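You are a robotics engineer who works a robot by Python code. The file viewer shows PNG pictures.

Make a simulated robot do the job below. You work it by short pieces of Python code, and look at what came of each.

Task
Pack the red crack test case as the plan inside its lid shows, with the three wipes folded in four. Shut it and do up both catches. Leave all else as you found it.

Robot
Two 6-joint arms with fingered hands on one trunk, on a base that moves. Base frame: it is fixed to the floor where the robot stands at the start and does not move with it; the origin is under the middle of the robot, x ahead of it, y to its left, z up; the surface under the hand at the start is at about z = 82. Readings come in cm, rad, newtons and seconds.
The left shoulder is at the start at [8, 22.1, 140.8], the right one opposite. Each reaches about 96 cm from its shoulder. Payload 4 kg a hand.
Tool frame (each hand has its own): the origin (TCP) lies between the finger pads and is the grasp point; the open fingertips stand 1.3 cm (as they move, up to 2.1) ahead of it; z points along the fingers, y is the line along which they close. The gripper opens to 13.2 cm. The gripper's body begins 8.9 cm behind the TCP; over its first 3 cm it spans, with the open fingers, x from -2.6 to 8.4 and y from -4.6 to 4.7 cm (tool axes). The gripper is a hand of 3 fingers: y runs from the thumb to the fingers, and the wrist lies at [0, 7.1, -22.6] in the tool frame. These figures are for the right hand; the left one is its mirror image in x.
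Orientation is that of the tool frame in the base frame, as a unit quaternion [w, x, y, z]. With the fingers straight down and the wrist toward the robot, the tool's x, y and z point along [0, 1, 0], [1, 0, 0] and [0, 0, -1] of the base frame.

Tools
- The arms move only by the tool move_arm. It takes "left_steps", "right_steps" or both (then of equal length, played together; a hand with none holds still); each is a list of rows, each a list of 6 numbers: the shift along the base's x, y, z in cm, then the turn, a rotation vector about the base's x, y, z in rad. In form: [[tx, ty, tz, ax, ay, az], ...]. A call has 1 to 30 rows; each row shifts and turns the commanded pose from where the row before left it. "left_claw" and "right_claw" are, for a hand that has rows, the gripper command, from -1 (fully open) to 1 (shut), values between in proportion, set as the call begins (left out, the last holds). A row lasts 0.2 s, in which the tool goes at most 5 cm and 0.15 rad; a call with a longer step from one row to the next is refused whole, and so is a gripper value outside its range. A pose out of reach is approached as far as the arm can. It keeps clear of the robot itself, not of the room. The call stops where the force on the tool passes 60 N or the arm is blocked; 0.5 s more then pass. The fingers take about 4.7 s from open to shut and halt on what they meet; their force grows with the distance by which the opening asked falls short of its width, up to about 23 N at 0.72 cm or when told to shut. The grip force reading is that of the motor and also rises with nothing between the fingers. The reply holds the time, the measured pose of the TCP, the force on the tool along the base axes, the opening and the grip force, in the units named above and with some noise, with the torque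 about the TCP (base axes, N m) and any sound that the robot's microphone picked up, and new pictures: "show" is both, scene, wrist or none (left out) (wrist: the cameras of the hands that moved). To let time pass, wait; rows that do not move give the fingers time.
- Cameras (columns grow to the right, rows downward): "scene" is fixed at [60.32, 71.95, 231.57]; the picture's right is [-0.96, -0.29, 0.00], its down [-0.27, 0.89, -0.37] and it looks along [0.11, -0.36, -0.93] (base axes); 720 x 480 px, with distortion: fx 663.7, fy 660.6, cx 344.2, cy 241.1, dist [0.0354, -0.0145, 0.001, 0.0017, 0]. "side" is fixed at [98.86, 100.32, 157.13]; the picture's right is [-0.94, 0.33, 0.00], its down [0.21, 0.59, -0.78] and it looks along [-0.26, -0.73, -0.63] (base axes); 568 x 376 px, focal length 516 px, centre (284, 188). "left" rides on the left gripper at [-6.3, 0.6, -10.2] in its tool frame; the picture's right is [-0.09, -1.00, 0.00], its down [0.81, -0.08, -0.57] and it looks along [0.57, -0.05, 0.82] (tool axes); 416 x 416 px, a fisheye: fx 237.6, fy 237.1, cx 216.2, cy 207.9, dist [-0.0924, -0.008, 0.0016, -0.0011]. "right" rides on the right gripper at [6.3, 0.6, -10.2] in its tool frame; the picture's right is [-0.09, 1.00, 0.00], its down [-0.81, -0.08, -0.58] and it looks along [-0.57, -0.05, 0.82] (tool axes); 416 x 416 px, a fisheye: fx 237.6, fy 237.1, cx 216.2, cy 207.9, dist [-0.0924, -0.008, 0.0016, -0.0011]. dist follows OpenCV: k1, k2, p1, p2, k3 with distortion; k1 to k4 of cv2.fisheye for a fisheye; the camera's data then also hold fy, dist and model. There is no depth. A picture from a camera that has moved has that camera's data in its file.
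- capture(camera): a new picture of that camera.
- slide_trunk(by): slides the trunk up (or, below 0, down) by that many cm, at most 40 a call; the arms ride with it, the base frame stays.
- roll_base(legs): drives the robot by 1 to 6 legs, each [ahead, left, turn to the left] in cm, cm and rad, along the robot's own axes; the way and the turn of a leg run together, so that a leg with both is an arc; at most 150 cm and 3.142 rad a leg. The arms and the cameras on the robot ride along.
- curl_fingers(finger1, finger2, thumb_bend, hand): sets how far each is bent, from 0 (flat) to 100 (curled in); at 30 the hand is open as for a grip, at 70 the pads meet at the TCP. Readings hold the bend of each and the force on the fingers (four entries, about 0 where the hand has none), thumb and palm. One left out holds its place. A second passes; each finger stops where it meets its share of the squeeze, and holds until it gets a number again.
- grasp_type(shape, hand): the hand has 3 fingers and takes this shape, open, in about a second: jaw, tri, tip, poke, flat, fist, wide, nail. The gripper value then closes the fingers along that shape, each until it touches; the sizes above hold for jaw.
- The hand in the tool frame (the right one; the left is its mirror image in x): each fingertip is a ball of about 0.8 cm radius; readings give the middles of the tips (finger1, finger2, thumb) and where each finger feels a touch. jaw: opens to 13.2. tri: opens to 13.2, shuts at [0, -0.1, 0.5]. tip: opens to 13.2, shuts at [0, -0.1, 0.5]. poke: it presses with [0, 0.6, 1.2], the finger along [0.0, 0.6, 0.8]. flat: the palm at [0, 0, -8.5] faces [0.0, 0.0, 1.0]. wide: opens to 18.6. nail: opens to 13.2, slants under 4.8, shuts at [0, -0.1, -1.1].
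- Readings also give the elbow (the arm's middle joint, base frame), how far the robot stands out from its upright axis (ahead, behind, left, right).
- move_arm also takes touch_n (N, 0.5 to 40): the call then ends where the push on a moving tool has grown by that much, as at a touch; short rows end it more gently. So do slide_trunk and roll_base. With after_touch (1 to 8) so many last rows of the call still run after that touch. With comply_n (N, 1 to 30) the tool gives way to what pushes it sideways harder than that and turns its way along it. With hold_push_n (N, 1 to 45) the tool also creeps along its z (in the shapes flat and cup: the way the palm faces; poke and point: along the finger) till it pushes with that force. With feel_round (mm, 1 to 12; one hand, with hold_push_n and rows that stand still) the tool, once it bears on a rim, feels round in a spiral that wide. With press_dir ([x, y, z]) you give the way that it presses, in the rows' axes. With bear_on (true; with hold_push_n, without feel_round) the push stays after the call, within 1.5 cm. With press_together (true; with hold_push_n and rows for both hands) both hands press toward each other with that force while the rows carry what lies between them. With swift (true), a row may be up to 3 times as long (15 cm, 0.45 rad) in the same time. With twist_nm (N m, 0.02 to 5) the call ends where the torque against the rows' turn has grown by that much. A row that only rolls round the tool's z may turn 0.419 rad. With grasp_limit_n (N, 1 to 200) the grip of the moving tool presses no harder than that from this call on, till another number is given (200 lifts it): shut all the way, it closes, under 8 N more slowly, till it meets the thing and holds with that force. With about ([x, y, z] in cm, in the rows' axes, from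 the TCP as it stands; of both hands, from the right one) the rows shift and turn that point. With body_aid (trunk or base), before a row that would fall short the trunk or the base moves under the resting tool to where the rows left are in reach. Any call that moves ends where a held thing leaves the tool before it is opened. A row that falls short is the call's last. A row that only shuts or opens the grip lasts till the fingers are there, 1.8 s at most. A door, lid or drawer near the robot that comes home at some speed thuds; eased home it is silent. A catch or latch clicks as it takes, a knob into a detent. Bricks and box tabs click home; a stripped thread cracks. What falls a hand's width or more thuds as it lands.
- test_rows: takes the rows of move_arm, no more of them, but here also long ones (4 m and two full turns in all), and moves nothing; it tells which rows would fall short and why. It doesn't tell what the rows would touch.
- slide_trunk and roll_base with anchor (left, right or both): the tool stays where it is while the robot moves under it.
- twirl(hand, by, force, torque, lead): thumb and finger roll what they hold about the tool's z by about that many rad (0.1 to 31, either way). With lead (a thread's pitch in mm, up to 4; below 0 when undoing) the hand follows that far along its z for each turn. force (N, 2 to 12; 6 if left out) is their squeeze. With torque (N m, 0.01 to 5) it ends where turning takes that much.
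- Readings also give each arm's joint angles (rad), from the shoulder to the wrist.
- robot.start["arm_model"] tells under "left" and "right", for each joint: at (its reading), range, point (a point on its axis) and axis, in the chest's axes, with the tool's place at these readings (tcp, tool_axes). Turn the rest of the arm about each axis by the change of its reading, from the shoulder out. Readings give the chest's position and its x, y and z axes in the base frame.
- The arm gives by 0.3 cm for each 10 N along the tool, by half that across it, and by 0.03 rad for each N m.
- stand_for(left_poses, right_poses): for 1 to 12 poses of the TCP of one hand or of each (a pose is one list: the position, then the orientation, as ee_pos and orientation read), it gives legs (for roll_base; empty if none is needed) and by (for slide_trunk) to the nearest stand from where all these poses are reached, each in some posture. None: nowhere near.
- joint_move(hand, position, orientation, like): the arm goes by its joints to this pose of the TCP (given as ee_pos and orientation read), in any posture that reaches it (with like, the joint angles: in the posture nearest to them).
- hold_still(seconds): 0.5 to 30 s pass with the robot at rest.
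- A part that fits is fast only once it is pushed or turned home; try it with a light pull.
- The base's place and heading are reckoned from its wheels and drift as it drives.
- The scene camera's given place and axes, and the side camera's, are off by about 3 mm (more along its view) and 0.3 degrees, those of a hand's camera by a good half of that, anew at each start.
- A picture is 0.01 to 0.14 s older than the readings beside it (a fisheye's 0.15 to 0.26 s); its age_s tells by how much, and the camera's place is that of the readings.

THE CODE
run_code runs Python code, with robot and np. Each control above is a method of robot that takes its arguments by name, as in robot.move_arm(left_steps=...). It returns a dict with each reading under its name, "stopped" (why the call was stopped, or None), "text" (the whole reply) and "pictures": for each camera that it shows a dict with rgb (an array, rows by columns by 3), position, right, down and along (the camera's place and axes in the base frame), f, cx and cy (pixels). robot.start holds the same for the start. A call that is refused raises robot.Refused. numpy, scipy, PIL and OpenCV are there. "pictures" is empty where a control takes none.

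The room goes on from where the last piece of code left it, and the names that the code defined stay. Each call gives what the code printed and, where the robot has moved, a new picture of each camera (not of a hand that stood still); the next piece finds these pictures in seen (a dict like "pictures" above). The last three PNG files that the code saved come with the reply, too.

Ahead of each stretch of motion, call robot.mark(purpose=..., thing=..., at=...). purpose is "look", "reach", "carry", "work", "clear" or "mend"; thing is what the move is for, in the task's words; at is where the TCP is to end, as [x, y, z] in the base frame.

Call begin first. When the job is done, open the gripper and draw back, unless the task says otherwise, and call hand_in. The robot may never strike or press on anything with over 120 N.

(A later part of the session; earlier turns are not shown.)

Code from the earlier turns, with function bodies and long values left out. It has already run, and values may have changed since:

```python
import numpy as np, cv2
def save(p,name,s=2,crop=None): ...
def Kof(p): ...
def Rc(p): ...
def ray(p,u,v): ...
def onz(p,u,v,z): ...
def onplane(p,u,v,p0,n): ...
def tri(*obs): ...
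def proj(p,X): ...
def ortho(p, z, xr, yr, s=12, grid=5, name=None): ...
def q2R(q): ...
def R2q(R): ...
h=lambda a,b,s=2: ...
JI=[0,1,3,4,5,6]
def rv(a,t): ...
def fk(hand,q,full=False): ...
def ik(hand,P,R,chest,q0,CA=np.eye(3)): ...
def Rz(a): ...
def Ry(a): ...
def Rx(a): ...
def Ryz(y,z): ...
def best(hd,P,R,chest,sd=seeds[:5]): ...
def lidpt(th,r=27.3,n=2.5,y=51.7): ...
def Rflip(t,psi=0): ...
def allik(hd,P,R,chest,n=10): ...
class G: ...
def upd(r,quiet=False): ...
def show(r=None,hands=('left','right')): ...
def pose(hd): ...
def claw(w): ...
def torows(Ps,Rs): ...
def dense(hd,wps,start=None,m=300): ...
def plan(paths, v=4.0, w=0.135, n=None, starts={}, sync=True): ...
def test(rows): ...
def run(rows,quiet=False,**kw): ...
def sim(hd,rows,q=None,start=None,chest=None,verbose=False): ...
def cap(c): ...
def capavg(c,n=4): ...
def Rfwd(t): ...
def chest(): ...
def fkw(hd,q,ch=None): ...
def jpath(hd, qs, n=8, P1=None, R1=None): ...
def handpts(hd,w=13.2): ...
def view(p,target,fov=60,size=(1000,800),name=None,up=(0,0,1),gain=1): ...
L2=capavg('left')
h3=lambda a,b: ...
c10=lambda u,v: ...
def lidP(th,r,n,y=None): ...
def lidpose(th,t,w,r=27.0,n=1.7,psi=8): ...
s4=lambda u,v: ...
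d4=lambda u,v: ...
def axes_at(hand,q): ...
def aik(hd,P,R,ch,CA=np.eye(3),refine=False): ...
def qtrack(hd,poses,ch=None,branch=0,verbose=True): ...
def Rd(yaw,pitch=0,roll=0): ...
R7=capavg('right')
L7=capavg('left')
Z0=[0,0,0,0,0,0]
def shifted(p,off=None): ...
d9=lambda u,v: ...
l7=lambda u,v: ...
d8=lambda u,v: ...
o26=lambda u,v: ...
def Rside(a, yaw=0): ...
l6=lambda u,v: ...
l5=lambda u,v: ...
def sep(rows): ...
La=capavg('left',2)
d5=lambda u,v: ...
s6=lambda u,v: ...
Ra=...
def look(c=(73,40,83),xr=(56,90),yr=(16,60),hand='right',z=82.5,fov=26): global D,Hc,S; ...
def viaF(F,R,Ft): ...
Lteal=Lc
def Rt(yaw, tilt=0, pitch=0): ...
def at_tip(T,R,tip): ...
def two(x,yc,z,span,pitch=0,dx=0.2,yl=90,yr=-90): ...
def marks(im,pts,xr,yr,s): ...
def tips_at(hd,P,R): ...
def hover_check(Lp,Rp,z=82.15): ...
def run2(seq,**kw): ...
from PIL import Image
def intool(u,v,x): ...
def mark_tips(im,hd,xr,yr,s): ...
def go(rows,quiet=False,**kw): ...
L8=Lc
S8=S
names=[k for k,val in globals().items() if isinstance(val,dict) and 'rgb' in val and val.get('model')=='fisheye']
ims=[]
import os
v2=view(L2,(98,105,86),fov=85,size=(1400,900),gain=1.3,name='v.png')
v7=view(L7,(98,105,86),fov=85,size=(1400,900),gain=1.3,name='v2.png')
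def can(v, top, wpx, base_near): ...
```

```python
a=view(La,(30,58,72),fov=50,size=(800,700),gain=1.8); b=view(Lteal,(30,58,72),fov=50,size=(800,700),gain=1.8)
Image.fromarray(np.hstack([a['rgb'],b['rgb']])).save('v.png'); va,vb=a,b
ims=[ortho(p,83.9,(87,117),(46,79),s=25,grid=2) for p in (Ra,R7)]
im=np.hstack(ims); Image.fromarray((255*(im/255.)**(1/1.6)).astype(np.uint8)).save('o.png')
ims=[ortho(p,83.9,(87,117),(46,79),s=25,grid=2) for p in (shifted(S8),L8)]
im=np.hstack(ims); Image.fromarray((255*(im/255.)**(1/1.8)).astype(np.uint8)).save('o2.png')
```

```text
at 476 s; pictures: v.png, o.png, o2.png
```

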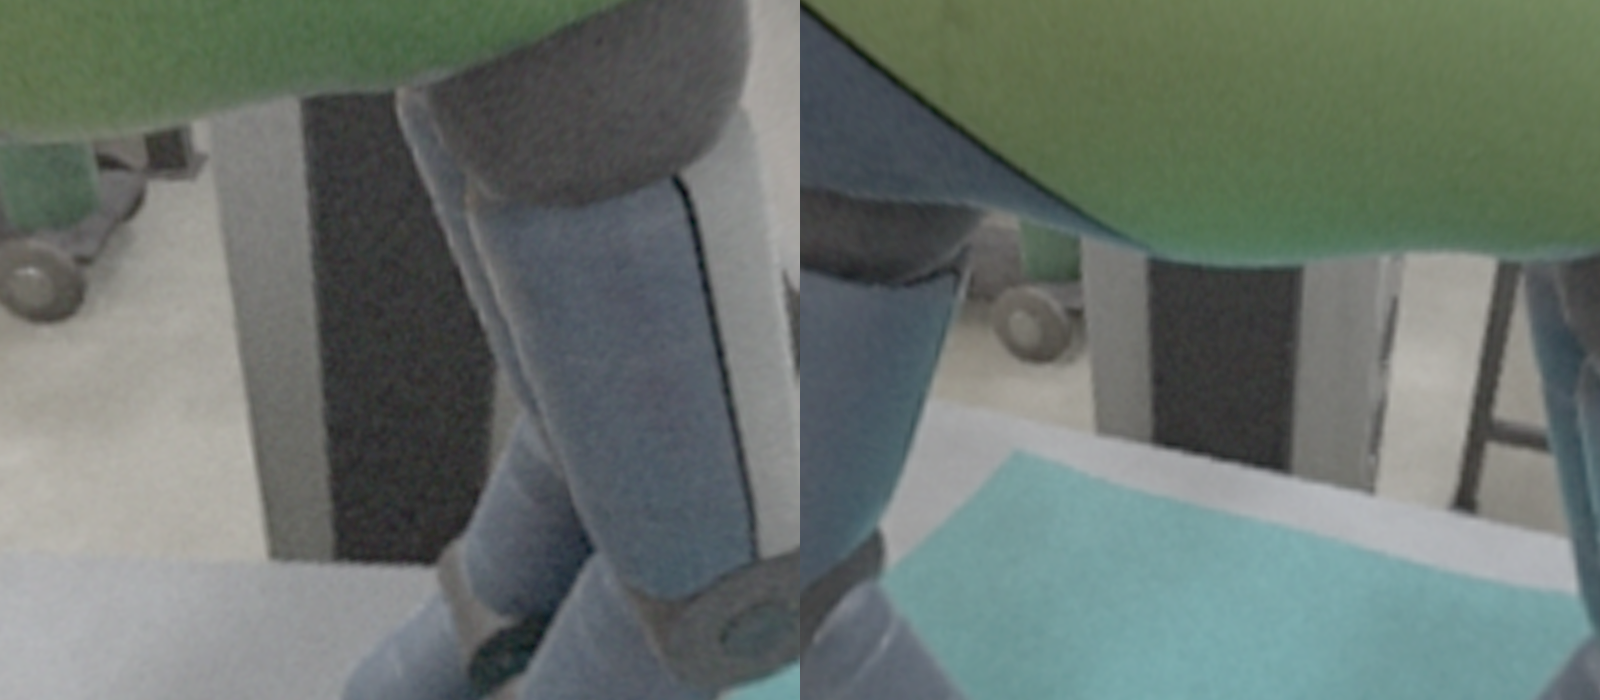

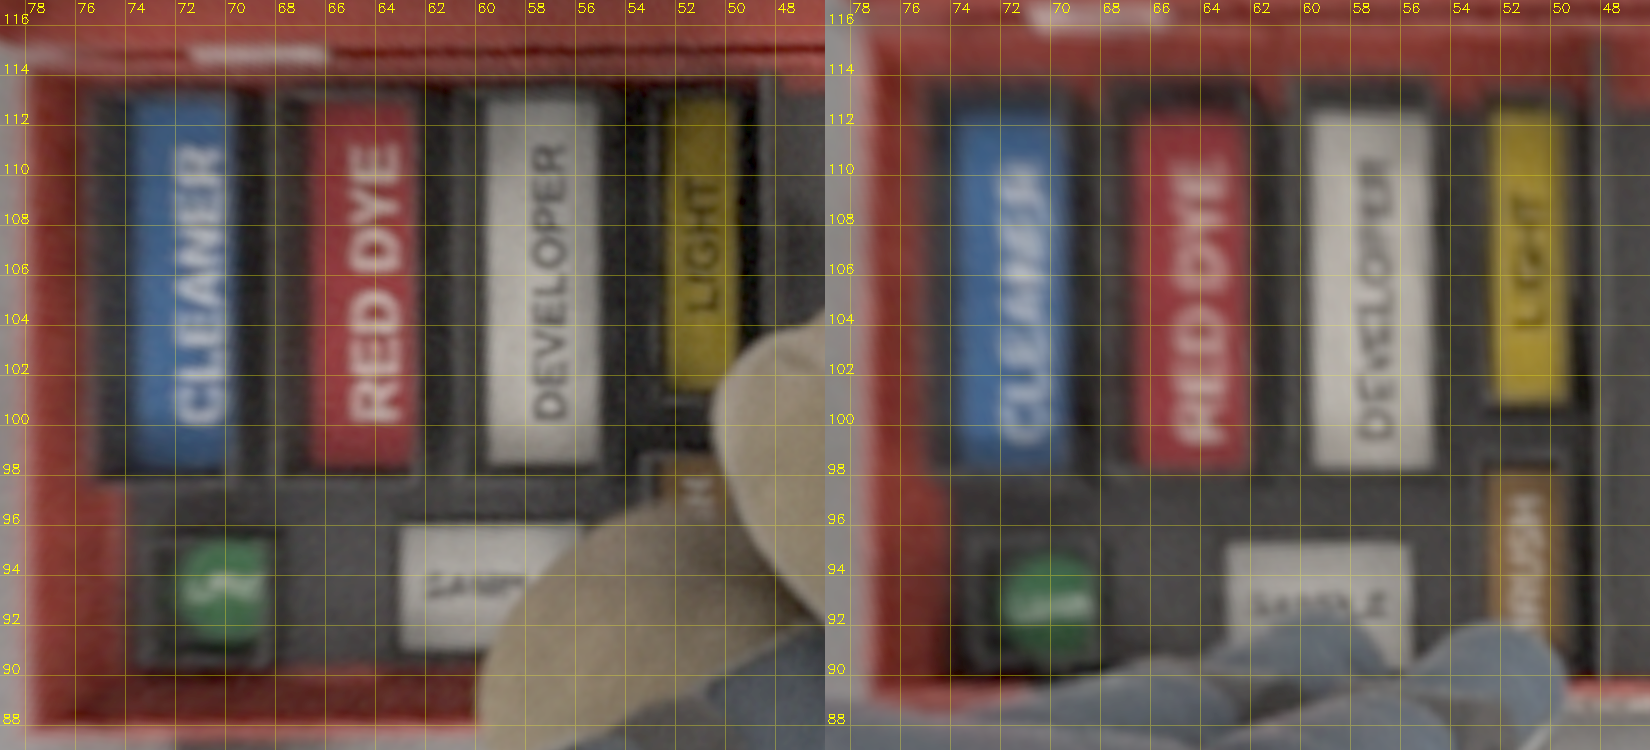

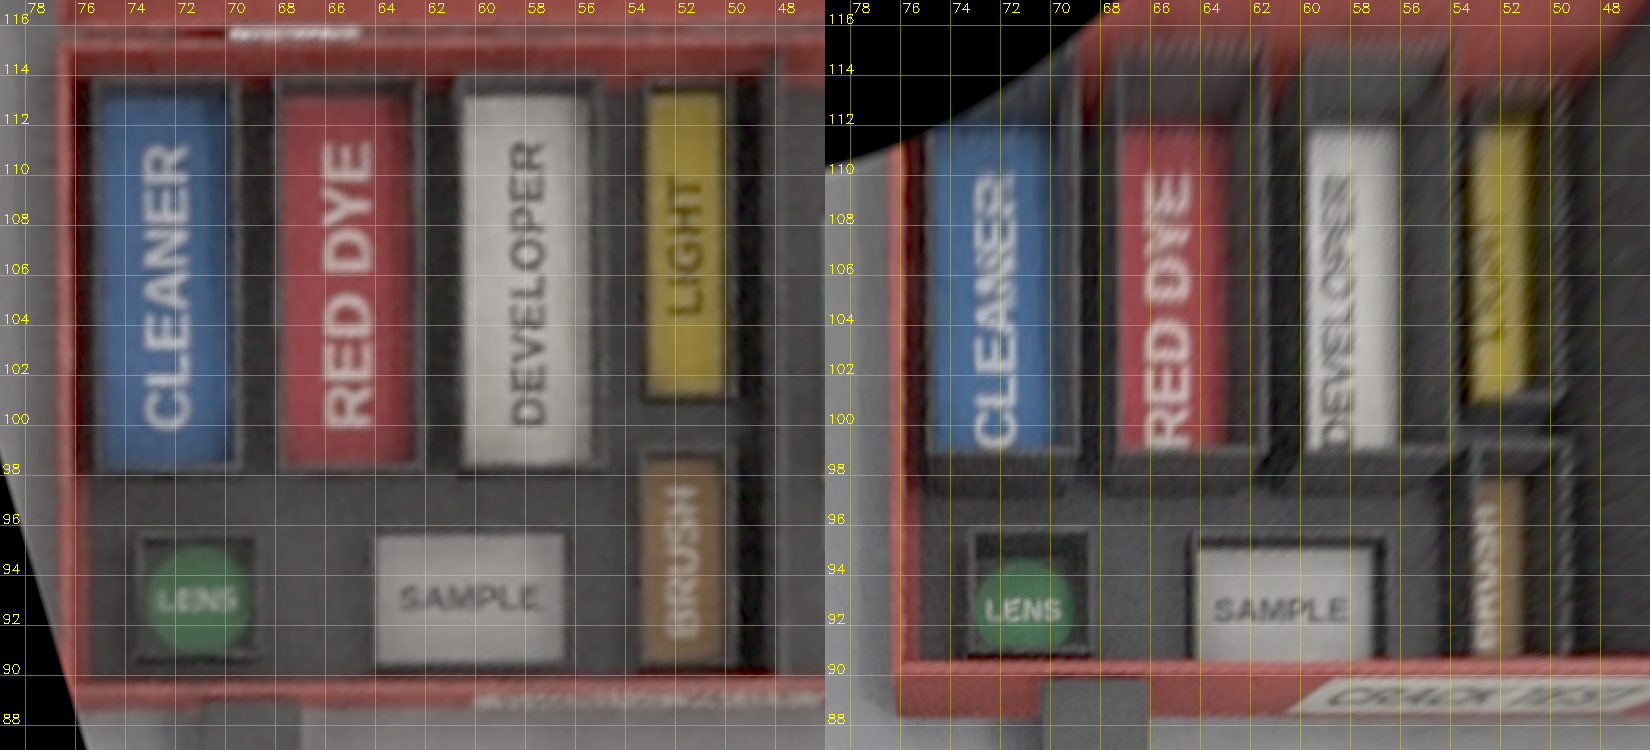

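```python
def vline(*obs):
    A=[];b=[]
    for p,u_,v_ in obs:
        o,d=ray(p,u_,v_); n=np.array([-d[1],d[0]]); n/=np.linalg.norm(n); A.append(n); b.append(n@o[:2])
    return np.linalg.lstsq(np.array(A),np.array(b),rcond=None)[0].round(1)
print('column',vline((va,316,300),(vb,352,350)),vline((va,237,300),(vb,290,350)),vline((va,490,470),(vb,494,400)))
def best(hd,P,R,ch,br=0):
    s=aik(hd,P,R,np.array(ch,float))
    if not s: return 'OUT'
    q,mg,j=s[br]; return '%5.2f(j%d) j0 %.2f j1 %.2f j3 %.2f j5 %.2f'%(mg,JI[j],q[0],q[1],q[3],q[5])
def Rh(az,el=0):
    # left hand, level approach along azimuth az, fingers dipping by el, camera up
    return Rz(az)@Rt(90,0,-90+el)
T=dict(dev_pl=((105.9,57.9,85.5),Rt(90,0,0)),red_pl=((105.9,65,85.5),Rt(90,0,0)),cl_pl=((105.9,72.3,86),Rt(90,0,0)),light_pl=((107.3,51.5,84.5),Rt(90,0,0)),
 brush_pl=((94.6,51.7,85),Rt(90,0,0)),sample_pl=((93,60,84),Rt(90,0,0)),sample_pl2=((93,60,84),Rt(170,0,0)),lens_pl=((93,71,85),Rt(90,0,0)),
 cl_pk=((88.5,98.6,90),Rh(0)),cl_pk2=((88.5,98.6,90),Rh(30)),cl_pk3=((88.5,98.6,90),Rh(-20)),dev_pk=((113,93,90),Rh(10)),red_pk=((110.2,122,90),Rh(25)),
 lens_pk=((108.4,111.5,84),Rt(110,0,-5)),brush_pk=((102.6,88,84),Rt(30,0,0)),brush_pk2=((102.6,88,84),Rt(210,0,0)),sample_pk=((88.5,121.4,83.3),Rt(140,0,0)),sample_pk2=((88.5,121.4,83.3),Rt(50,0,0)))
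for ch in ((42,64,134.7),(44,62,130),(44,66,138)):
    print(ch)
    for k,(P,R) in T.items(): print('  ',k,best('left',P,R,ch))
```

```text
column [25.3 51.9] [26.8 46.8] [26.9 64.8]
(42, 64, 134.7)
   dev_pl  0.56(j5) j0 -0.36 j1 0.65 j3 1.05 j5 -1.45
   red_pl  0.45(j5) j0 -0.24 j1 0.58 j3 1.17 j5 -1.56
   cl_pl  0.34(j5) j0 -0.12 j1 0.54 j3 1.25 j5 -1.67
   light_pl  0.47(j3) j0 -0.44 j1 0.81 j3 0.72 j5 -1.27
   brush_pl  0.55(j5) j0 -0.54 j1 0.42 j3 1.42 j5 -1.45
   sample_pl  0.45(j5) j0 -0.41 j1 0.27 j3 1.61 j5 -1.56
   sample_pl2  0.28(j6) j0 -0.59 j1 0.18 j3 1.73 j5 -1.27
   lens_pl  0.27(j5) j0 -0.18 j1 0.19 j3 1.75 j5 -1.74
   cl_pk  0.44(j5) j0 0.87 j1 -0.31 j3 1.76 j5 -1.57
   cl_pk2  0.63(j1) j0 0.44 j1 -0.52 j3 1.89 j5 -0.64
   cl_pk3  0.04(j5) j0 0.93 j1 -0.10 j3 1.57 j5 -1.97
   dev_pk  1.09(j3) j0 0.25 j1 0.11 j3 1.34 j5 -0.78
   red_pk  0.73(j3) j0 0.72 j1 0.37 j3 0.98 j5 -1.00
   lens_pk  0.40(j5) j0 0.53 j1 0.78 j3 0.76 j5 -1.61
   brush_pk -0.29(j5) j0 0.09 j1 0.62 j3 1.05 j5 -2.30
   brush_pk2  0.41(j6) j0 -0.03 j1 0.26 j3 1.63 j5 -1.29
   sample_pk  0.26(j5) j0 0.87 j1 0.40 j3 1.40 j5 -1.75
   sample_pk2 -0.34(j5) j0 0.75 j1 0.63 j3 1.02 j5 -2.34
(44, 62, 130)
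   dev_pl  0.40(j5) j0 -0.34 j1 0.59 j3 1.30 j5 -1.61
   red_pl  0.30(j5) j0 -0.22 j1 0.53 j3 1.39 j5 -1.71
   cl_pl  0.19(j5) j0 -0.08 j1 0.50 j3 1.45 j5 -1.81
   light_pl  0.54(j5) j0 -0.43 j1 0.70 j3 1.07 j5 -1.46
   brush_pl  0.41(j5) j0 -0.53 j1 0.37 j3 1.63 j5 -1.60
   sample_pl  0.31(j5) j0 -0.39 j1 0.24 j3 1.80 j5 -1.70
   sample_pl2  0.22(j6) j0 -0.58 j1 0.15 j3 1.91 j5 -1.42
   lens_pl  0.13(j5) j0 -0.14 j1 0.18 j3 1.91 j5 -1.88
   cl_pk  0.33(j5) j0 0.98 j1 -0.32 j3 1.91 j5 -1.68
   cl_pk2  0.50(j3) j0 0.59 j1 -0.57 j3 2.06 j5 -0.77
   cl_pk3 -0.05(j5) j0 1.01 j1 -0.11 j3 1.72 j5 -2.05
   dev_pk  1.02(j3) j0 0.31 j1 0.05 j3 1.55 j5 -0.83
   red_pk  0.93(j3) j0 0.78 j1 0.33 j3 1.18 j5 -1.04
   lens_pk  0.24(j5) j0 0.58 j1 0.74 j3 0.96 j5 -1.77
   brush_pk -0.46(j5) j0 0.13 j1 0.58 j3 1.26 j5 -2.47
   brush_pk2  0.32(j6) j0 0.01 j1 0.24 j3 1.79 j5 -1.41
   sample_pk  0.14(j5) j0 0.92 j1 0.43 j3 1.49 j5 -1.87
   sample_pk2 -0.47(j5) j0 0.80 j1 0.64 j3 1.14 j5 -2.48
(44, 66, 138)
   dev_pl  0.64(j5) j0 -0.40 j1 0.61 j3 1.02 j5 -1.37
   red_pl  0.52(j5) j0 -0.28 j1 0.53 j3 1.16 j5 -1.48
   cl_pl  0.41(j5) j0 -0.16 j1 0.48 j3 1.26 j5 -1.60
   light_pl  0.41(j3) j0 -0.48 j1 0.80 j3 0.66 j5 -1.18
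   brush_pl  0.65(j5) j0 -0.60 j1 0.39 j3 1.37 j5 -1.36
   sample_pl  0.54(j5) j0 -0.47 j1 0.23 j3 1.57 j5 -1.46
   sample_pl2  0.36(j6) j0 -0.66 j1 0.15 j3 1.67 j5 -1.20
   lens_pl  0.36(j5) j0 -0.23 j1 0.13 j3 1.72 j5 -1.65
   cl_pk  0.43(j5) j0 0.88 j1 -0.36 j3 1.69 j5 -1.58
   cl_pk2  0.60(j1) j0 0.37 j1 -0.55 j3 1.81 j5 -0.62
   cl_pk3  0.03(j5) j0 0.94 j1 -0.15 j3 1.52 j5 -1.98
   dev_pk  1.04(j3) j0 0.21 j1 0.06 j3 1.29 j5 -0.76
   red_pk  0.71(j3) j0 0.72 j1 0.31 j3 0.96 j5 -1.01
   lens_pk  0.41(j5) j0 0.52 j1 0.68 j3 0.85 j5 -1.60
   brush_pk -0.24(j5) j0 0.06 j1 0.55 j3 1.08 j5 -2.24
   brush_pk2  0.48(j6) j0 -0.08 j1 0.19 j3 1.62 j5 -1.23
   sample_pk  0.30(j5) j0 0.88 j1 0.31 j3 1.44 j5 -1.71
   sample_pk2 -0.31(j5) j0 0.75 j1 0.54 j3 1.08 j5 -2.31
at 476 s; pictures: none, as the robot has not moved
```

```python
def Rcan(az,dip=0): return Rz(az)@Rt(90,0,-90+dip)
az=8; Rg=Rcan(az,3); C=np.array([88.5,98.6,89.2]); Pg=C-0.3*Rg[:,2]
W=[((84,84,98),Rcan(4,38)),((86.3,94,102),Rcan(az,18)),((86.8,98.3,99),Rcan(az,8))]
qs=qtrack('left',W+[(Pg,Rg)])
for q in qs: print(np.array(fkw('left',q)[2])[[2,4]].round(1).tolist())
test(plan({'left':W+[(Pg,Rg)]}))
qtrack('left',[((89,98,100),Rcan(az,6)),((96,86,102),Rcan(4,50)),((105,73,95),Rt(90,0,0)),((106.1,72.3,86.5),Rt(90,0,3))]);
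```

```text
[84 84 98] [ 0.35 -0.19  0.    2.31  0.91 -1.48  1.17] marg 0.25 (j3)
    [ 86.3  94.  102. ] [ 0.63 -0.16  0.    2.19  1.19 -1.37  0.75] marg 0.38 (j3)
    [86.8 98.3 99. ] [ 0.74 -0.14  0.    1.97  1.4  -1.34  0.38] marg 0.60 (j3)
    [88.2 98.6 89.2] [ 0.72 -0.11  0.    1.59  1.55 -1.28 -0.04] marg 0.73 (j5)
[[36.6, 79.1, 97.2], [65.8, 89.8, 111.9]]
[[38.0, 78.9, 97.1], [64.1, 98.0, 109.0]]
[[38.6, 79.2, 97.1], [63.7, 102.1, 102.1]]
[[39.6, 80.1, 97.1], [65.0, 102.3, 90.4]]
TEST 12 rows: every row is in reach
left fingertips at the last pose, as now bent (base frame): [[88.6, 100.1, 90.4], [88.5, 100.1, 88.0], [88.8, 97.2, 89.2]]
    [ 89  98 100] [ 0.69 -0.1   0.    1.94  1.4  -1.29  0.37] marg 0.63 (j3)
    [ 96  86 102] [ 0.28  0.29  0.    1.98  0.83 -1.69  1.46] marg 0.32 (j5)
    [105  73  95] [ 0.    0.87  0.    0.93  0.71 -1.74  1.72] marg 0.26 (j5)
    [106.1  72.3  86.5] OUT OF REACH
at 476 s; pictures: scene, side
```

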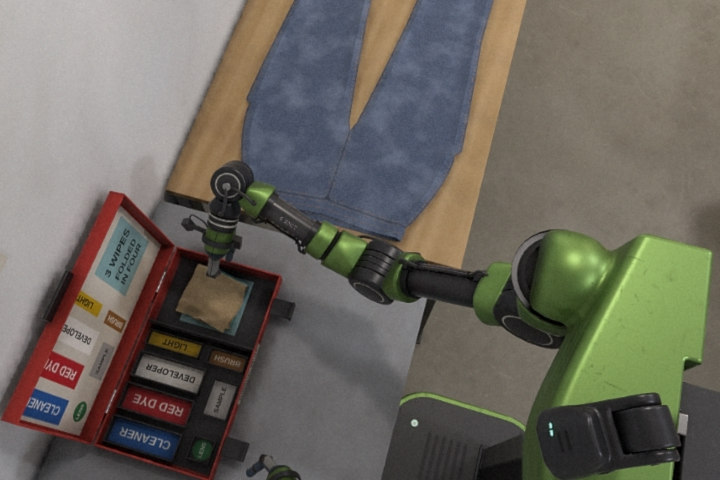

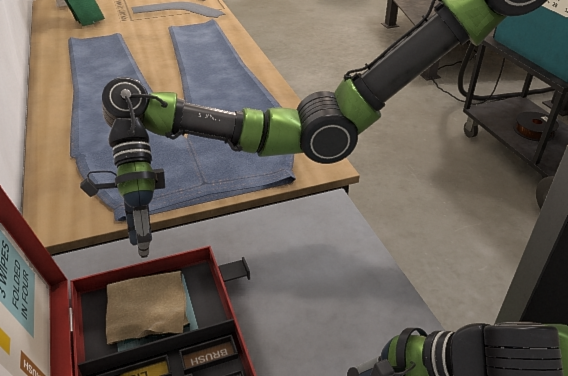

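```python
robot.mark(purpose='reach',thing='cleaner',at=[float(x) for x in Pg])
rows=plan({'left':[((84,84,99),Rcan(4,36)),((86,94,102),Rcan(az,16)),((86.0,98.2,100),Rcan(az,7))]})
if go(rows,left_claw=claw(8.6)):
    Lc=capavg('left',4); L9=Lc; save(Lc,'p1.png')
    v=view(Lc,(95,102,86),fov=100,size=(1400,1100),gain=1.3,name='v.png')
```

```text
TEST 9 rows: every row is in reach
left fingertips at the last pose, as now bent (base frame): [[86.4, 99.8, 101.2], [86.2, 99.8, 98.8], [86.6, 96.8, 100.0]]
t 478.6 stopped None base [32.41, 57.88, -0.003] chest [32.22, 58.26, 134.7]
  left [85.98, 98.23, 100.04] y [-0.14  0.99  0.  ] z [ 0.98  0.14 -0.12] F [-0.4, 1.0, -2.0] w 8.75 gf 0.0 ff [0.0, 0.1, 0.0, 0.0, 0.0, 0.0] q [ 0.77 -0.17  0.    2.02  1.41 -1.36  0.38]
  right [101.02, 33.05, 93.55] y [ 0.02 -0.98 -0.18] z [ 0.1   0.18 -0.98] F [2.3, 2.4, -0.4] w 2.39 gf 0.1 ff [0.1, 0.0, 0.1, 0.0, 0.1, 0.1] q [ 0.23  0.68  0.    1.19 -2.22  1.87 -1.56]
at 479 s; pictures: scene, left, side, p1.png, v.png
```

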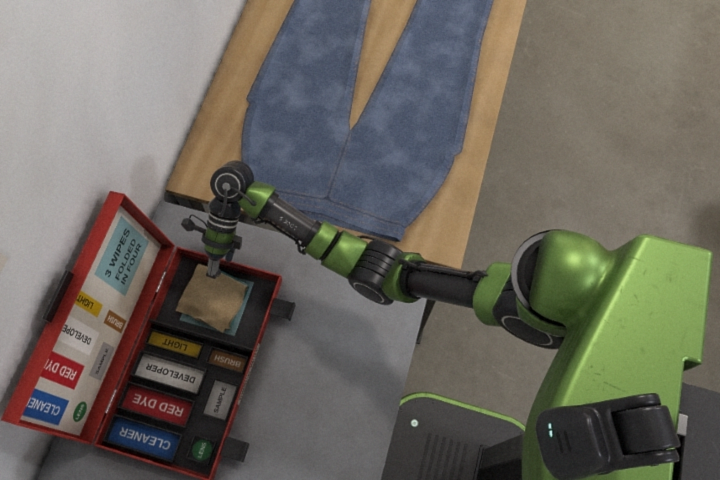

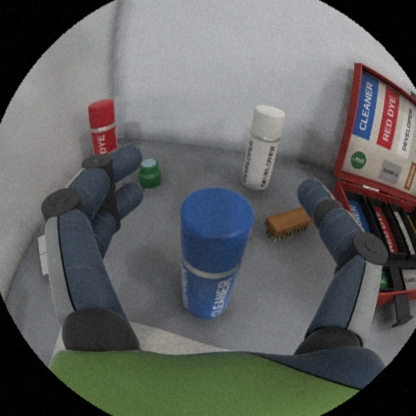

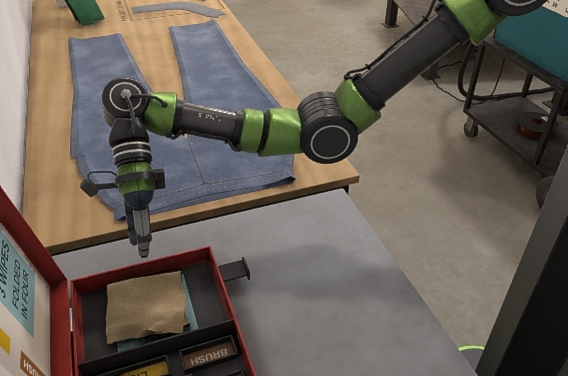

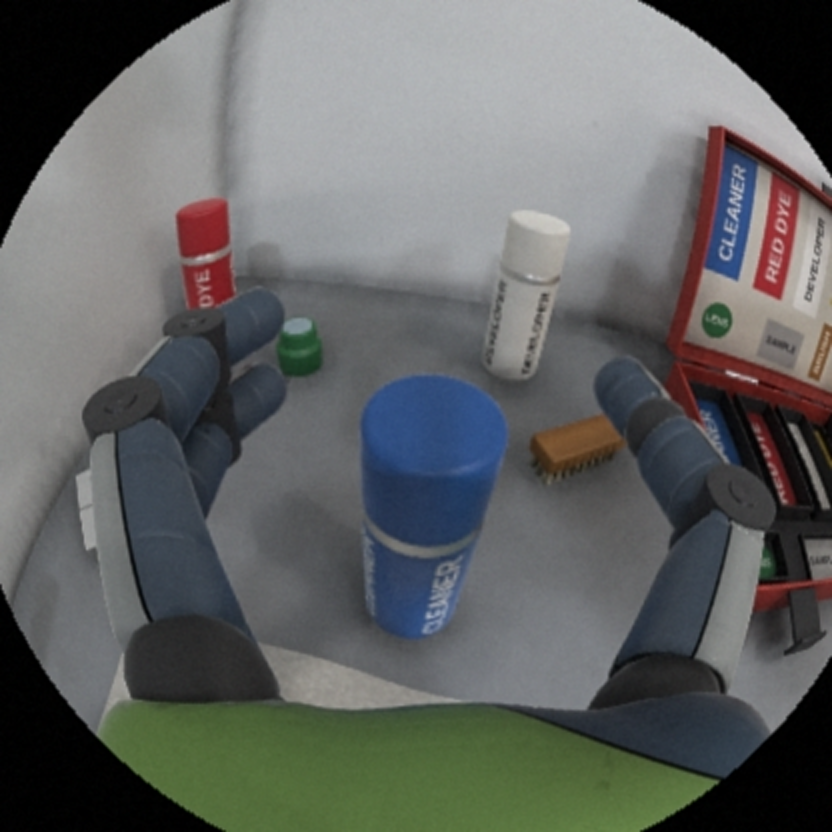

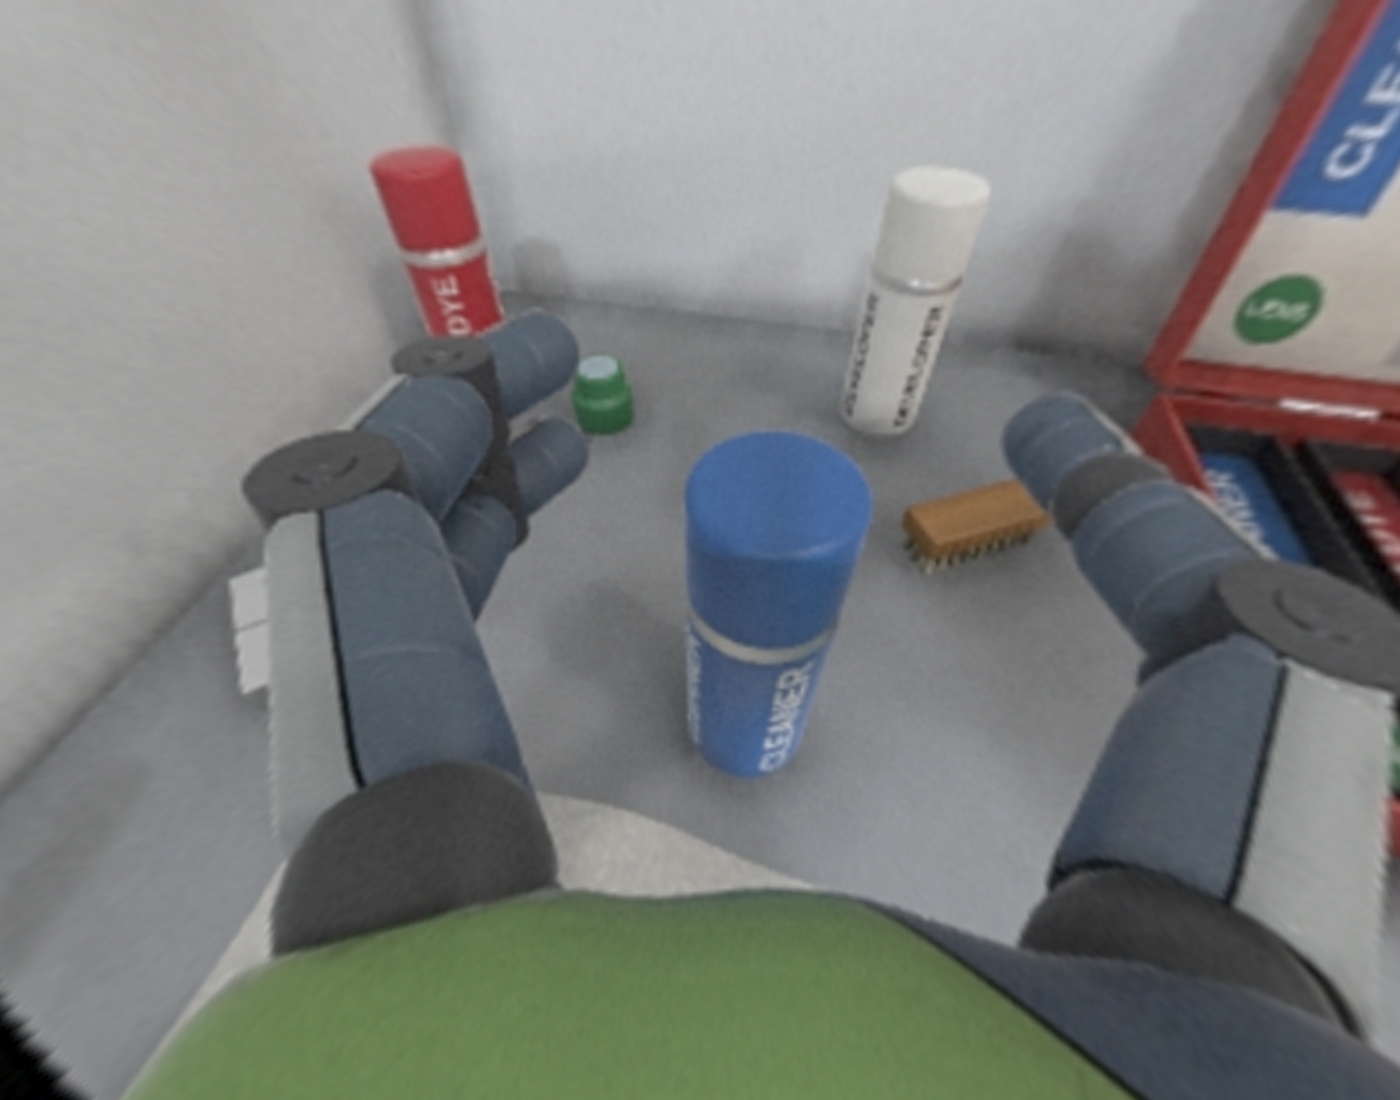

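```python
def circ(c,r,n=(0,0,1),N=60):
    n=np.array(n,float); a=np.cross(n,[0.3,0.7,0.2]); a/=np.linalg.norm(a); b=np.cross(n,a); t=np.linspace(0,2*np.pi,N)
    return np.array(c)+r*(np.outer(np.cos(t),a)+np.outer(np.sin(t),b))
def draw(vw,X,col=(255,255,0),im=None,th=1):
    im=vw['rgb'] if im is None else im
    cv2.polylines(im,[np.round(proj(vw,np.array(X,float))*8).astype(np.int32)],False,col,th,cv2.LINE_AA,3); return im
v9=view(L9,(95,102,86),fov=100,size=(1400,1100))
print('cleaner top',tri((v9,777,491),(v2,616,388),(v7,628,446)))
print('dev top',tri((v9,940,187),(v2,1087,267),(v7,1054,294)))
print('red top',tri((v9,416,163),(v2,676,168),(v7,676,155)))
print('lens top',tri((v9,599,369),(v2,754,359),(v7,750,345)))
z=view(L9,(88.5,98.6,90),fov=45,size=(800,1000),gain=1.3)
for h in (82,91.3,96): draw(z,circ((88.5,98.55,h),2.5))
Image.fromarray(z['rgb']).save('v.png')
```

```text
cleaner top (array([88.38, 98.24, 96.34]), [0.29, 0.19, 0.11])
dev top (array([113.22,  93.4 ,  96.48]), [0.47, 0.32, 0.15])
red top (array([110.63, 122.55,  96.4 ]), [0.44, 0.29, 0.15])
lens top (array([109.48, 112.57,  85.24]), [0.41, 0.19, 0.21])
at 479 s; pictures: v.png
```

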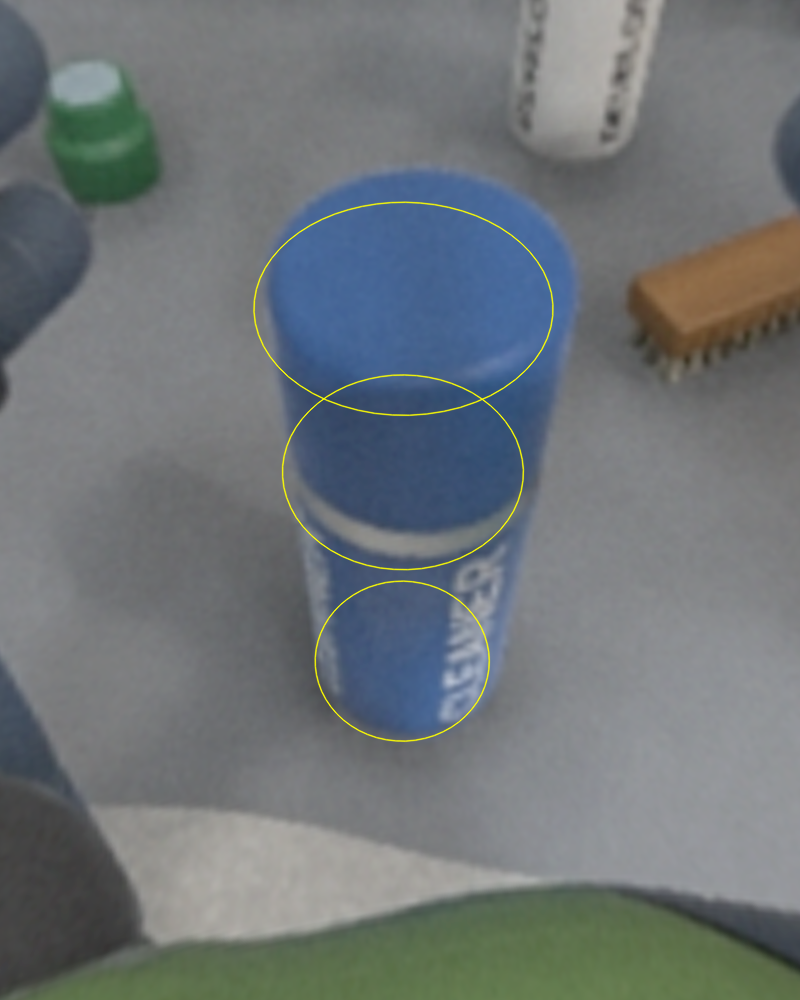

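```python
C=np.array([88.65,98.25,89.25]); Rg=Rcan(az,2.5); Pg=C-0.25*Rg[:,2]
rows=plan({'left':[((87.3,98.1,93.5),Rcan(az,4)),(Pg,Rg)]},v=2.5)
if go(rows,True,left_claw=claw(7.0)):
    save(cap('left'),'p1.png')
    r=upd(robot.move_arm(left_steps=[Z0],left_claw=1))
    print(r['left_fingertips'])
    Lc=capavg('left',3); save(Lc,'p2.png')
```

```text
TEST 6 rows: every row is in reach
left fingertips at the last pose, as now bent (base frame): [[88.4, 103.4, 90.4], [88.2, 103.4, 88.0], [89.7, 93.2, 89.2]]
t 482.4 stopped stopped in row 1 (left hand): the held thing left the tool; the commanded pose is now the measured one base [32.41, 57.88, -0.003] chest [32.23, 58.27, 134.7]
  left [88.42, 98.27, 89.23] y [-0.14  0.99 -0.01] z [ 0.99  0.14 -0.04] F [0.8, 2.7, -1.3] w 1.57 gf 23.0 ff [0.3, 0.7, 0.0, 0.1, 0.7, 0.0] q [ 0.72 -0.12  0.    1.6   1.57 -1.28 -0.05]
  right [101.02, 33.07, 93.55] y [ 0.02 -0.98 -0.18] z [ 0.1   0.18 -0.98] F [2.2, 2.2, -0.6] w 2.39 gf 0.0 ff [0.1, 0.1, 0.0, 0.1, 0.0, 0.0] q [ 0.23  0.68  0.    1.19 -2.22  1.87 -1.56]
  > left_touch: [-, [1.21, 2.77, -3.15], [-0.01, -1.14, -2.47]]
[[-1.16, 0.52, -0.02], [1.19, 0.63, 0.06], [0.0, -0.22, -0.4]]
at 482 s; pictures: scene, left, side, p1.png, p2.png
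```

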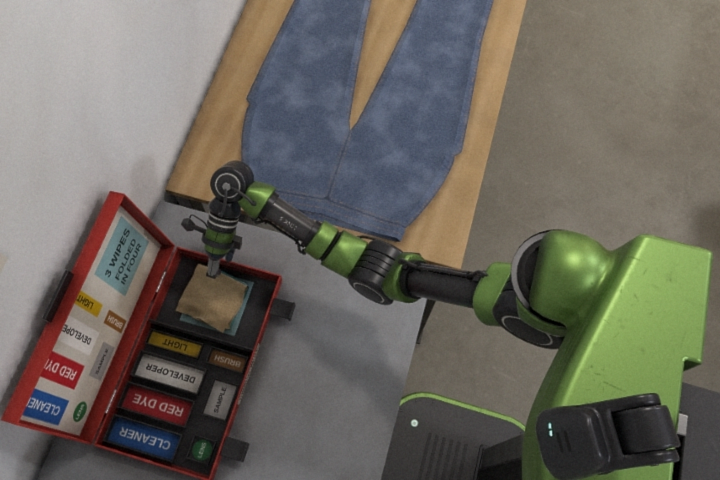

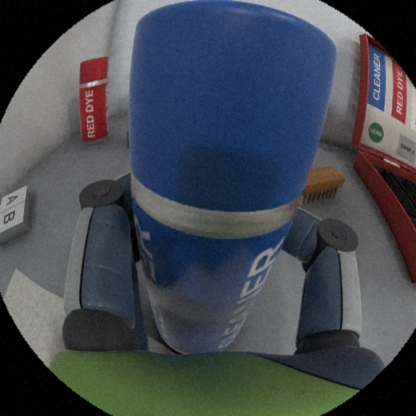

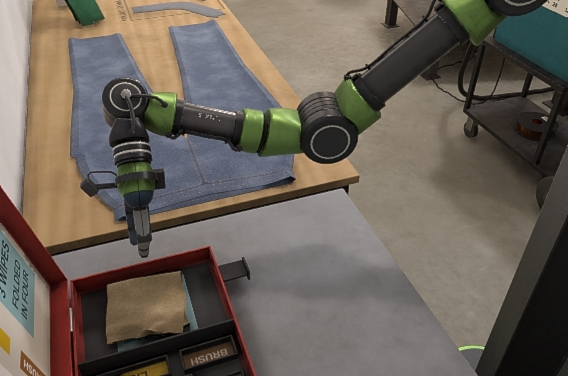

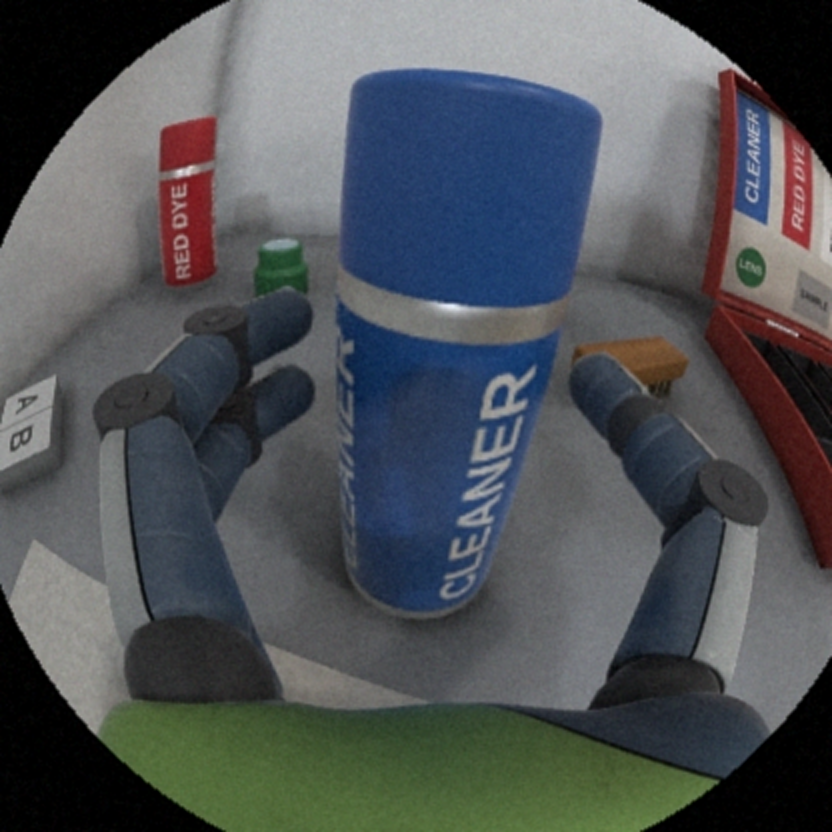

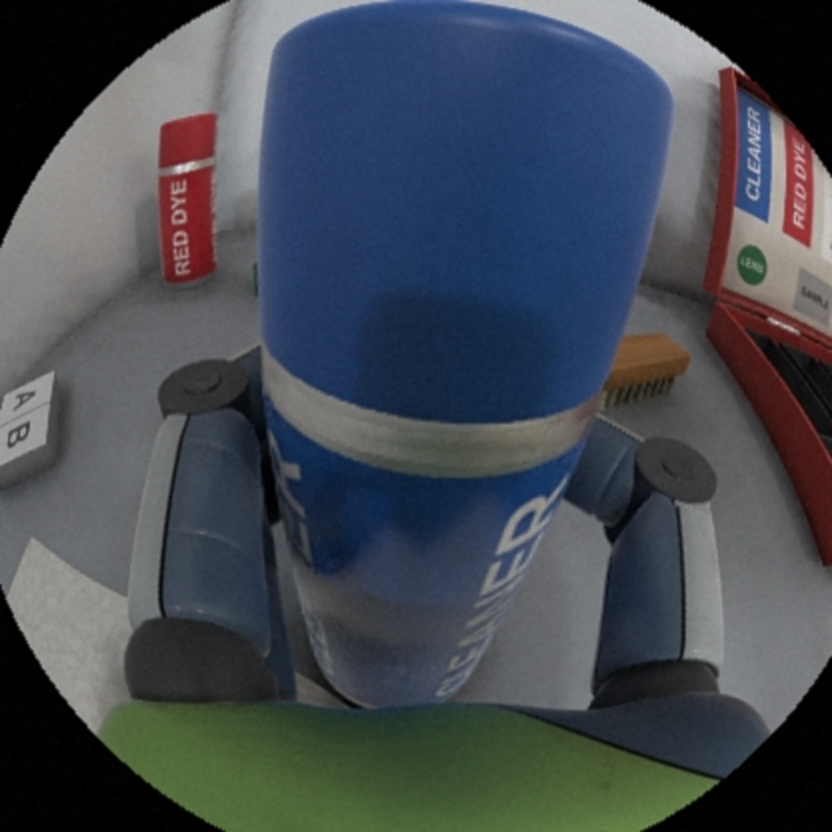

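```python
o=onz(Lc,210,309,82.0); print('can before: near rim',o.round(2),'cam',Lc['position'])
robot.mark(purpose='mend',thing='cleaner',at=[84.5,97.7,89.3])
r=upd(robot.grasp_type(shape='jaw',hand='left')); print(r['left_fingertips'],r['left_bend'])
Lc=capavg('left',3); save(Lc,'p2.png')
```

```text
can before: near rim [85.86 97.61 82.  ] cam [78.54 97.54 95.94]
t 483.3 stopped None base [32.41, 57.88, -0.003] chest [32.23, 58.26, 134.7]
  left [88.41, 98.25, 89.24] y [-0.14  0.99 -0.01] z [ 0.99  0.14 -0.04] F [0.4, 2.0, -1.5] w 13.03 gf 0.0 ff [0.1, 0.1, 0.2, 0.1, 0.1, 0.0] q [ 0.72 -0.12  0.    1.6   1.57 -1.28 -0.05]
  right [101.02, 33.05, 93.55] y [ 0.02 -0.98 -0.18] z [ 0.1   0.18 -0.98] F [2.2, 2.3, -0.5] w 2.39 gf 0.0 ff [0.1, 0.1, 0.1, 0.0, 0.0, 0.0] q [ 0.23  0.68  0.    1.19 -2.22  1.87 -1.56]
[[-1.24, 7.21, 0.53], [1.22, 6.55, 0.81], [-0.03, -7.25, 0.54]] [32.0, 35.0, 30.0]
at 483 s; pictures: scene, left, side, p2.png
```

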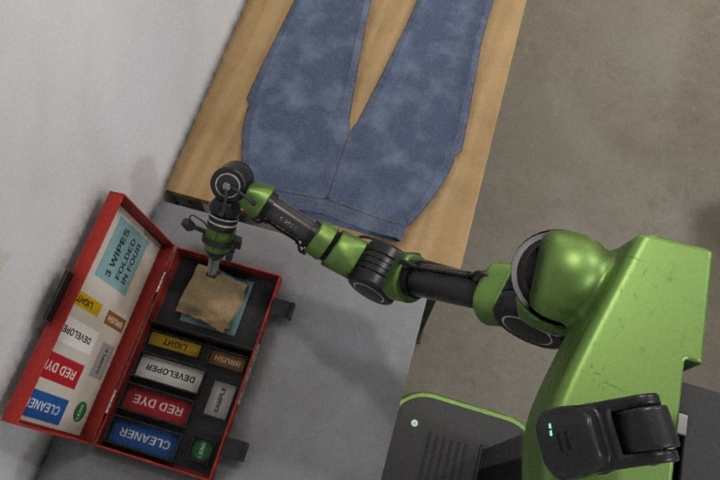

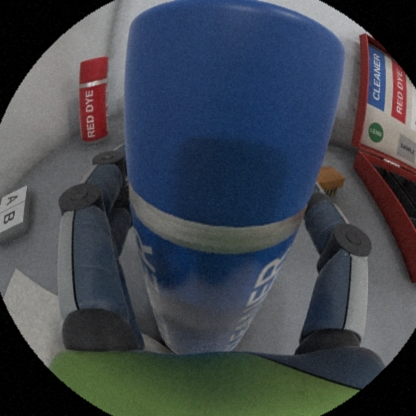

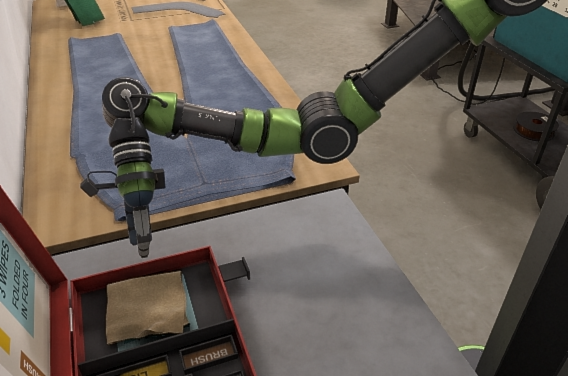

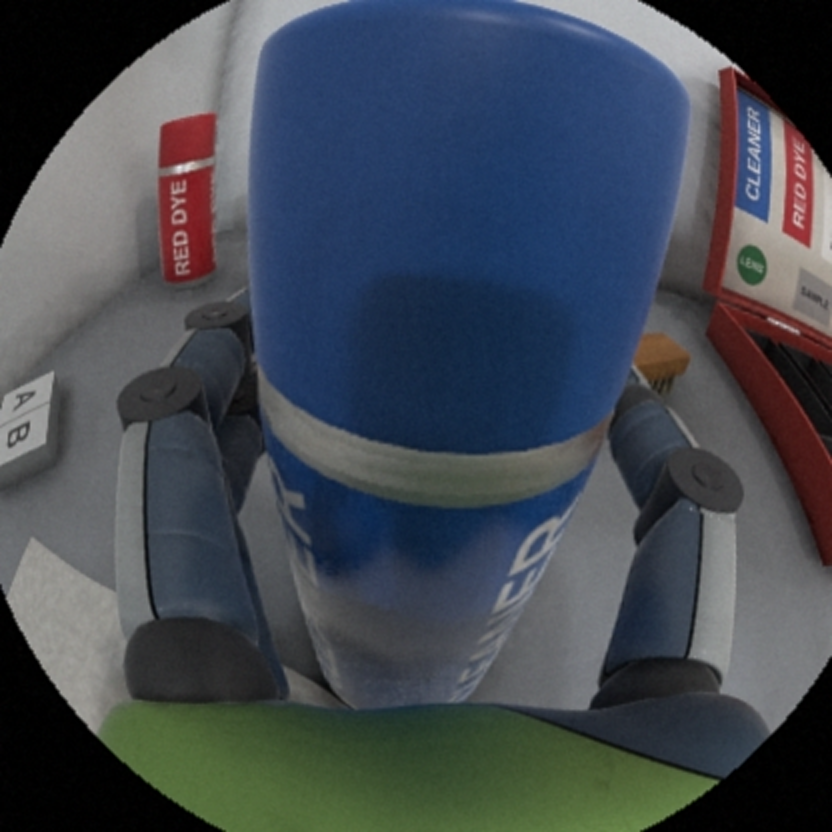

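```python
robot.hold_still(seconds=0.5)
Lc=capavg('left',3); save(Lc,'p2.png')
def canfit(p,mask_fn,c0,r=2.5,zs=(92.5,95.5)):
    # silhouette rays of a vertical cylinder: azimuths of left/right edges at cap height
    o=np.array(p['position']); a0=np.arctan2(c0[1]-o[1],c0[0]-o[0]); out=[]
    D0=np.hypot(c0[0]-o[0],c0[1]-o[1]); t=np.sqrt(max(D0**2-r**2,1))
    A=a0+np.linspace(-1,1,2001)*min(1.8*np.arcsin(min(r/D0,.99)),1.0)
    for z in np.linspace(*zs,7):
        X=np.stack([o[0]+t*np.cos(A),o[1]+t*np.sin(A),np.full_like(A,z)],-1); uv=proj(p,X).astype(np.float32)
        px=cv2.remap(p['rgb'].astype(np.float32),uv[None,:,0],uv[None,:,1],cv2.INTER_LINEAR)[0]
        m=mask_fn(px); i=len(A)//2
        if not m[i]: continue
        lo=i; hi=i
        while lo>0 and m[lo]: lo-=1
        while hi<len(A)-1 and m[hi]: hi+=1
        h=(A[hi]-A[lo])/2; c=(A[hi]+A[lo])/2; d=r/np.sin(h); out.append([z,o[0]+d*np.cos(c),o[1]+d*np.sin(c)])
    return np.array(out).round(2)
blue=lambda px:(px[:,2]-px[:,0])>30
print(canfit(Lc,blue,(84.3,97.4),zs=(92.6,95.6)))
print(canfit(L9,blue,(88.5,98.2),zs=(92.6,95.6)))
```

```text
[[92.6  84.5  97.94]
 [93.1  84.24 97.92]
 [93.6  84.26 97.93]
 [94.1  84.24 97.92]
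 [94.6  84.24 97.91]
 [95.1  84.25 97.91]
 [95.6  84.24 97.91]]
[[92.6  88.78 98.28]
 [93.1  88.74 98.28]
 [93.6  88.63 98.29]
 [94.1  88.53 98.24]
 [94.6  88.46 98.23]
 [95.1  88.33 98.23]
 [95.6  88.34 98.22]]
at 484 s; pictures: scene, side, p2.png
```

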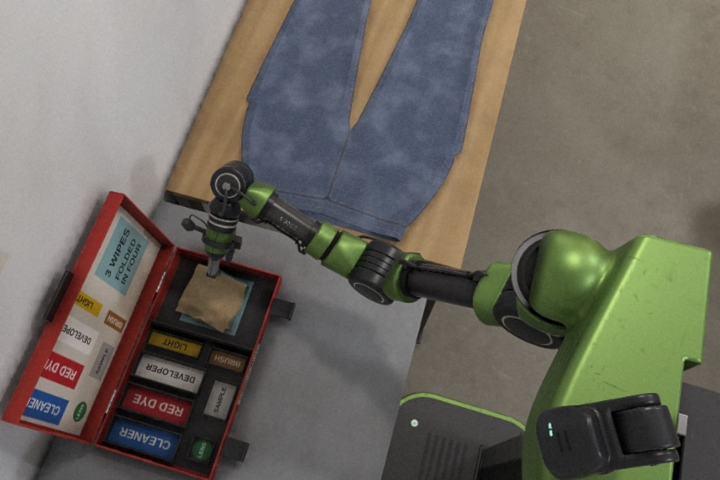

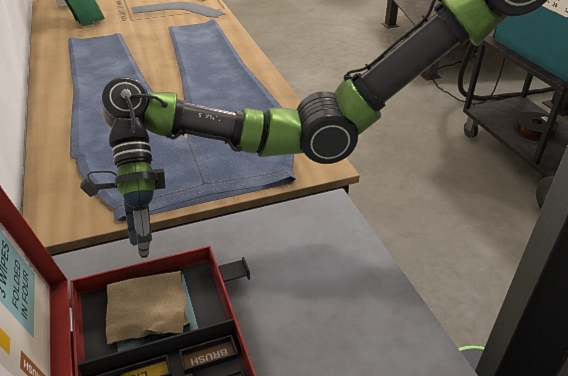

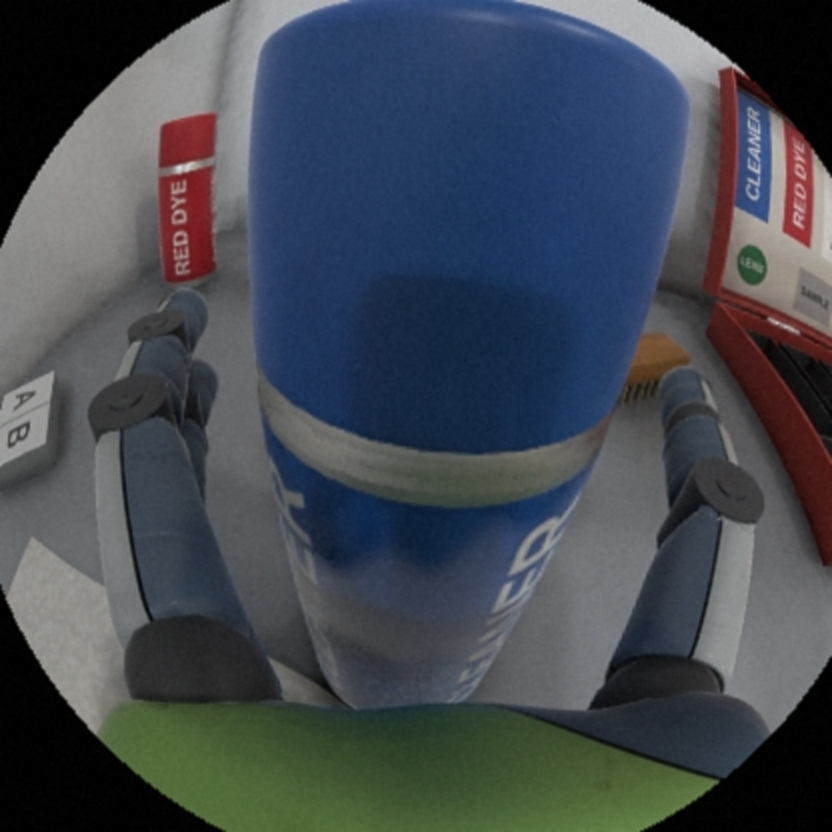

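```python
C=np.array([84.24,97.9,89.25]); Pg=C-0.4*Rg[:,2]
rows=plan({'left':[(Pg,Rg)]},v=1.0,n=7)
if go(rows,left_claw=claw(6.2)):
    Lc=capavg('left',3); save(Lc,'p2.png'); print(canfit(Lc,blue,(84.3,97.9),zs=(92.8,95.6)),G.last['left_fingertips'],G.last['left_bend'])
```

```text
TEST 7 rows: every row is in reach
left fingertips at the last pose, as now bent (base frame): [[83.4, 105.3, 90.4], [83.4, 105.3, 88.0], [85.3, 90.5, 89.2]]
t 486.0 stopped None base [32.41, 57.88, -0.003] chest [32.21, 58.26, 134.7]
  left [83.84, 97.83, 89.25] y [-0.14  0.99 -0.01] z [ 0.99  0.14 -0.04] F [0.9, 2.0, -1.7] w 6.17 gf 0.1 ff [0.0, 0.0, 0.0, 0.0, 0.1, 0.0] q [ 0.81 -0.21  0.    1.69  1.56 -1.37 -0.06]
  right [101.02, 33.05, 93.55] y [ 0.02 -0.98 -0.18] z [ 0.1   0.18 -0.98] F [2.1, 2.3, -0.5] w 2.39 gf 0.0 ff [0.0, 0.1, 0.0, 0.0, 0.0, 0.0] q [ 0.23  0.68  0.    1.19 -2.22  1.87 -1.56]
[[92.8  84.78 97.96]
 [93.27 84.22 97.91]
 [93.73 84.26 97.91]
 [94.2  84.24 97.91]
 [94.67 84.25 97.91]
 [95.13 84.24 97.91]
 [95.6  84.22 97.91]] [[-1.24, 3.9, 0.51], [1.18, 3.95, 0.46], [0.05, -3.99, 0.46]] [51.0, 51.0, 51.0]
at 486 s; pictures: scene, left, side, p2.png
```

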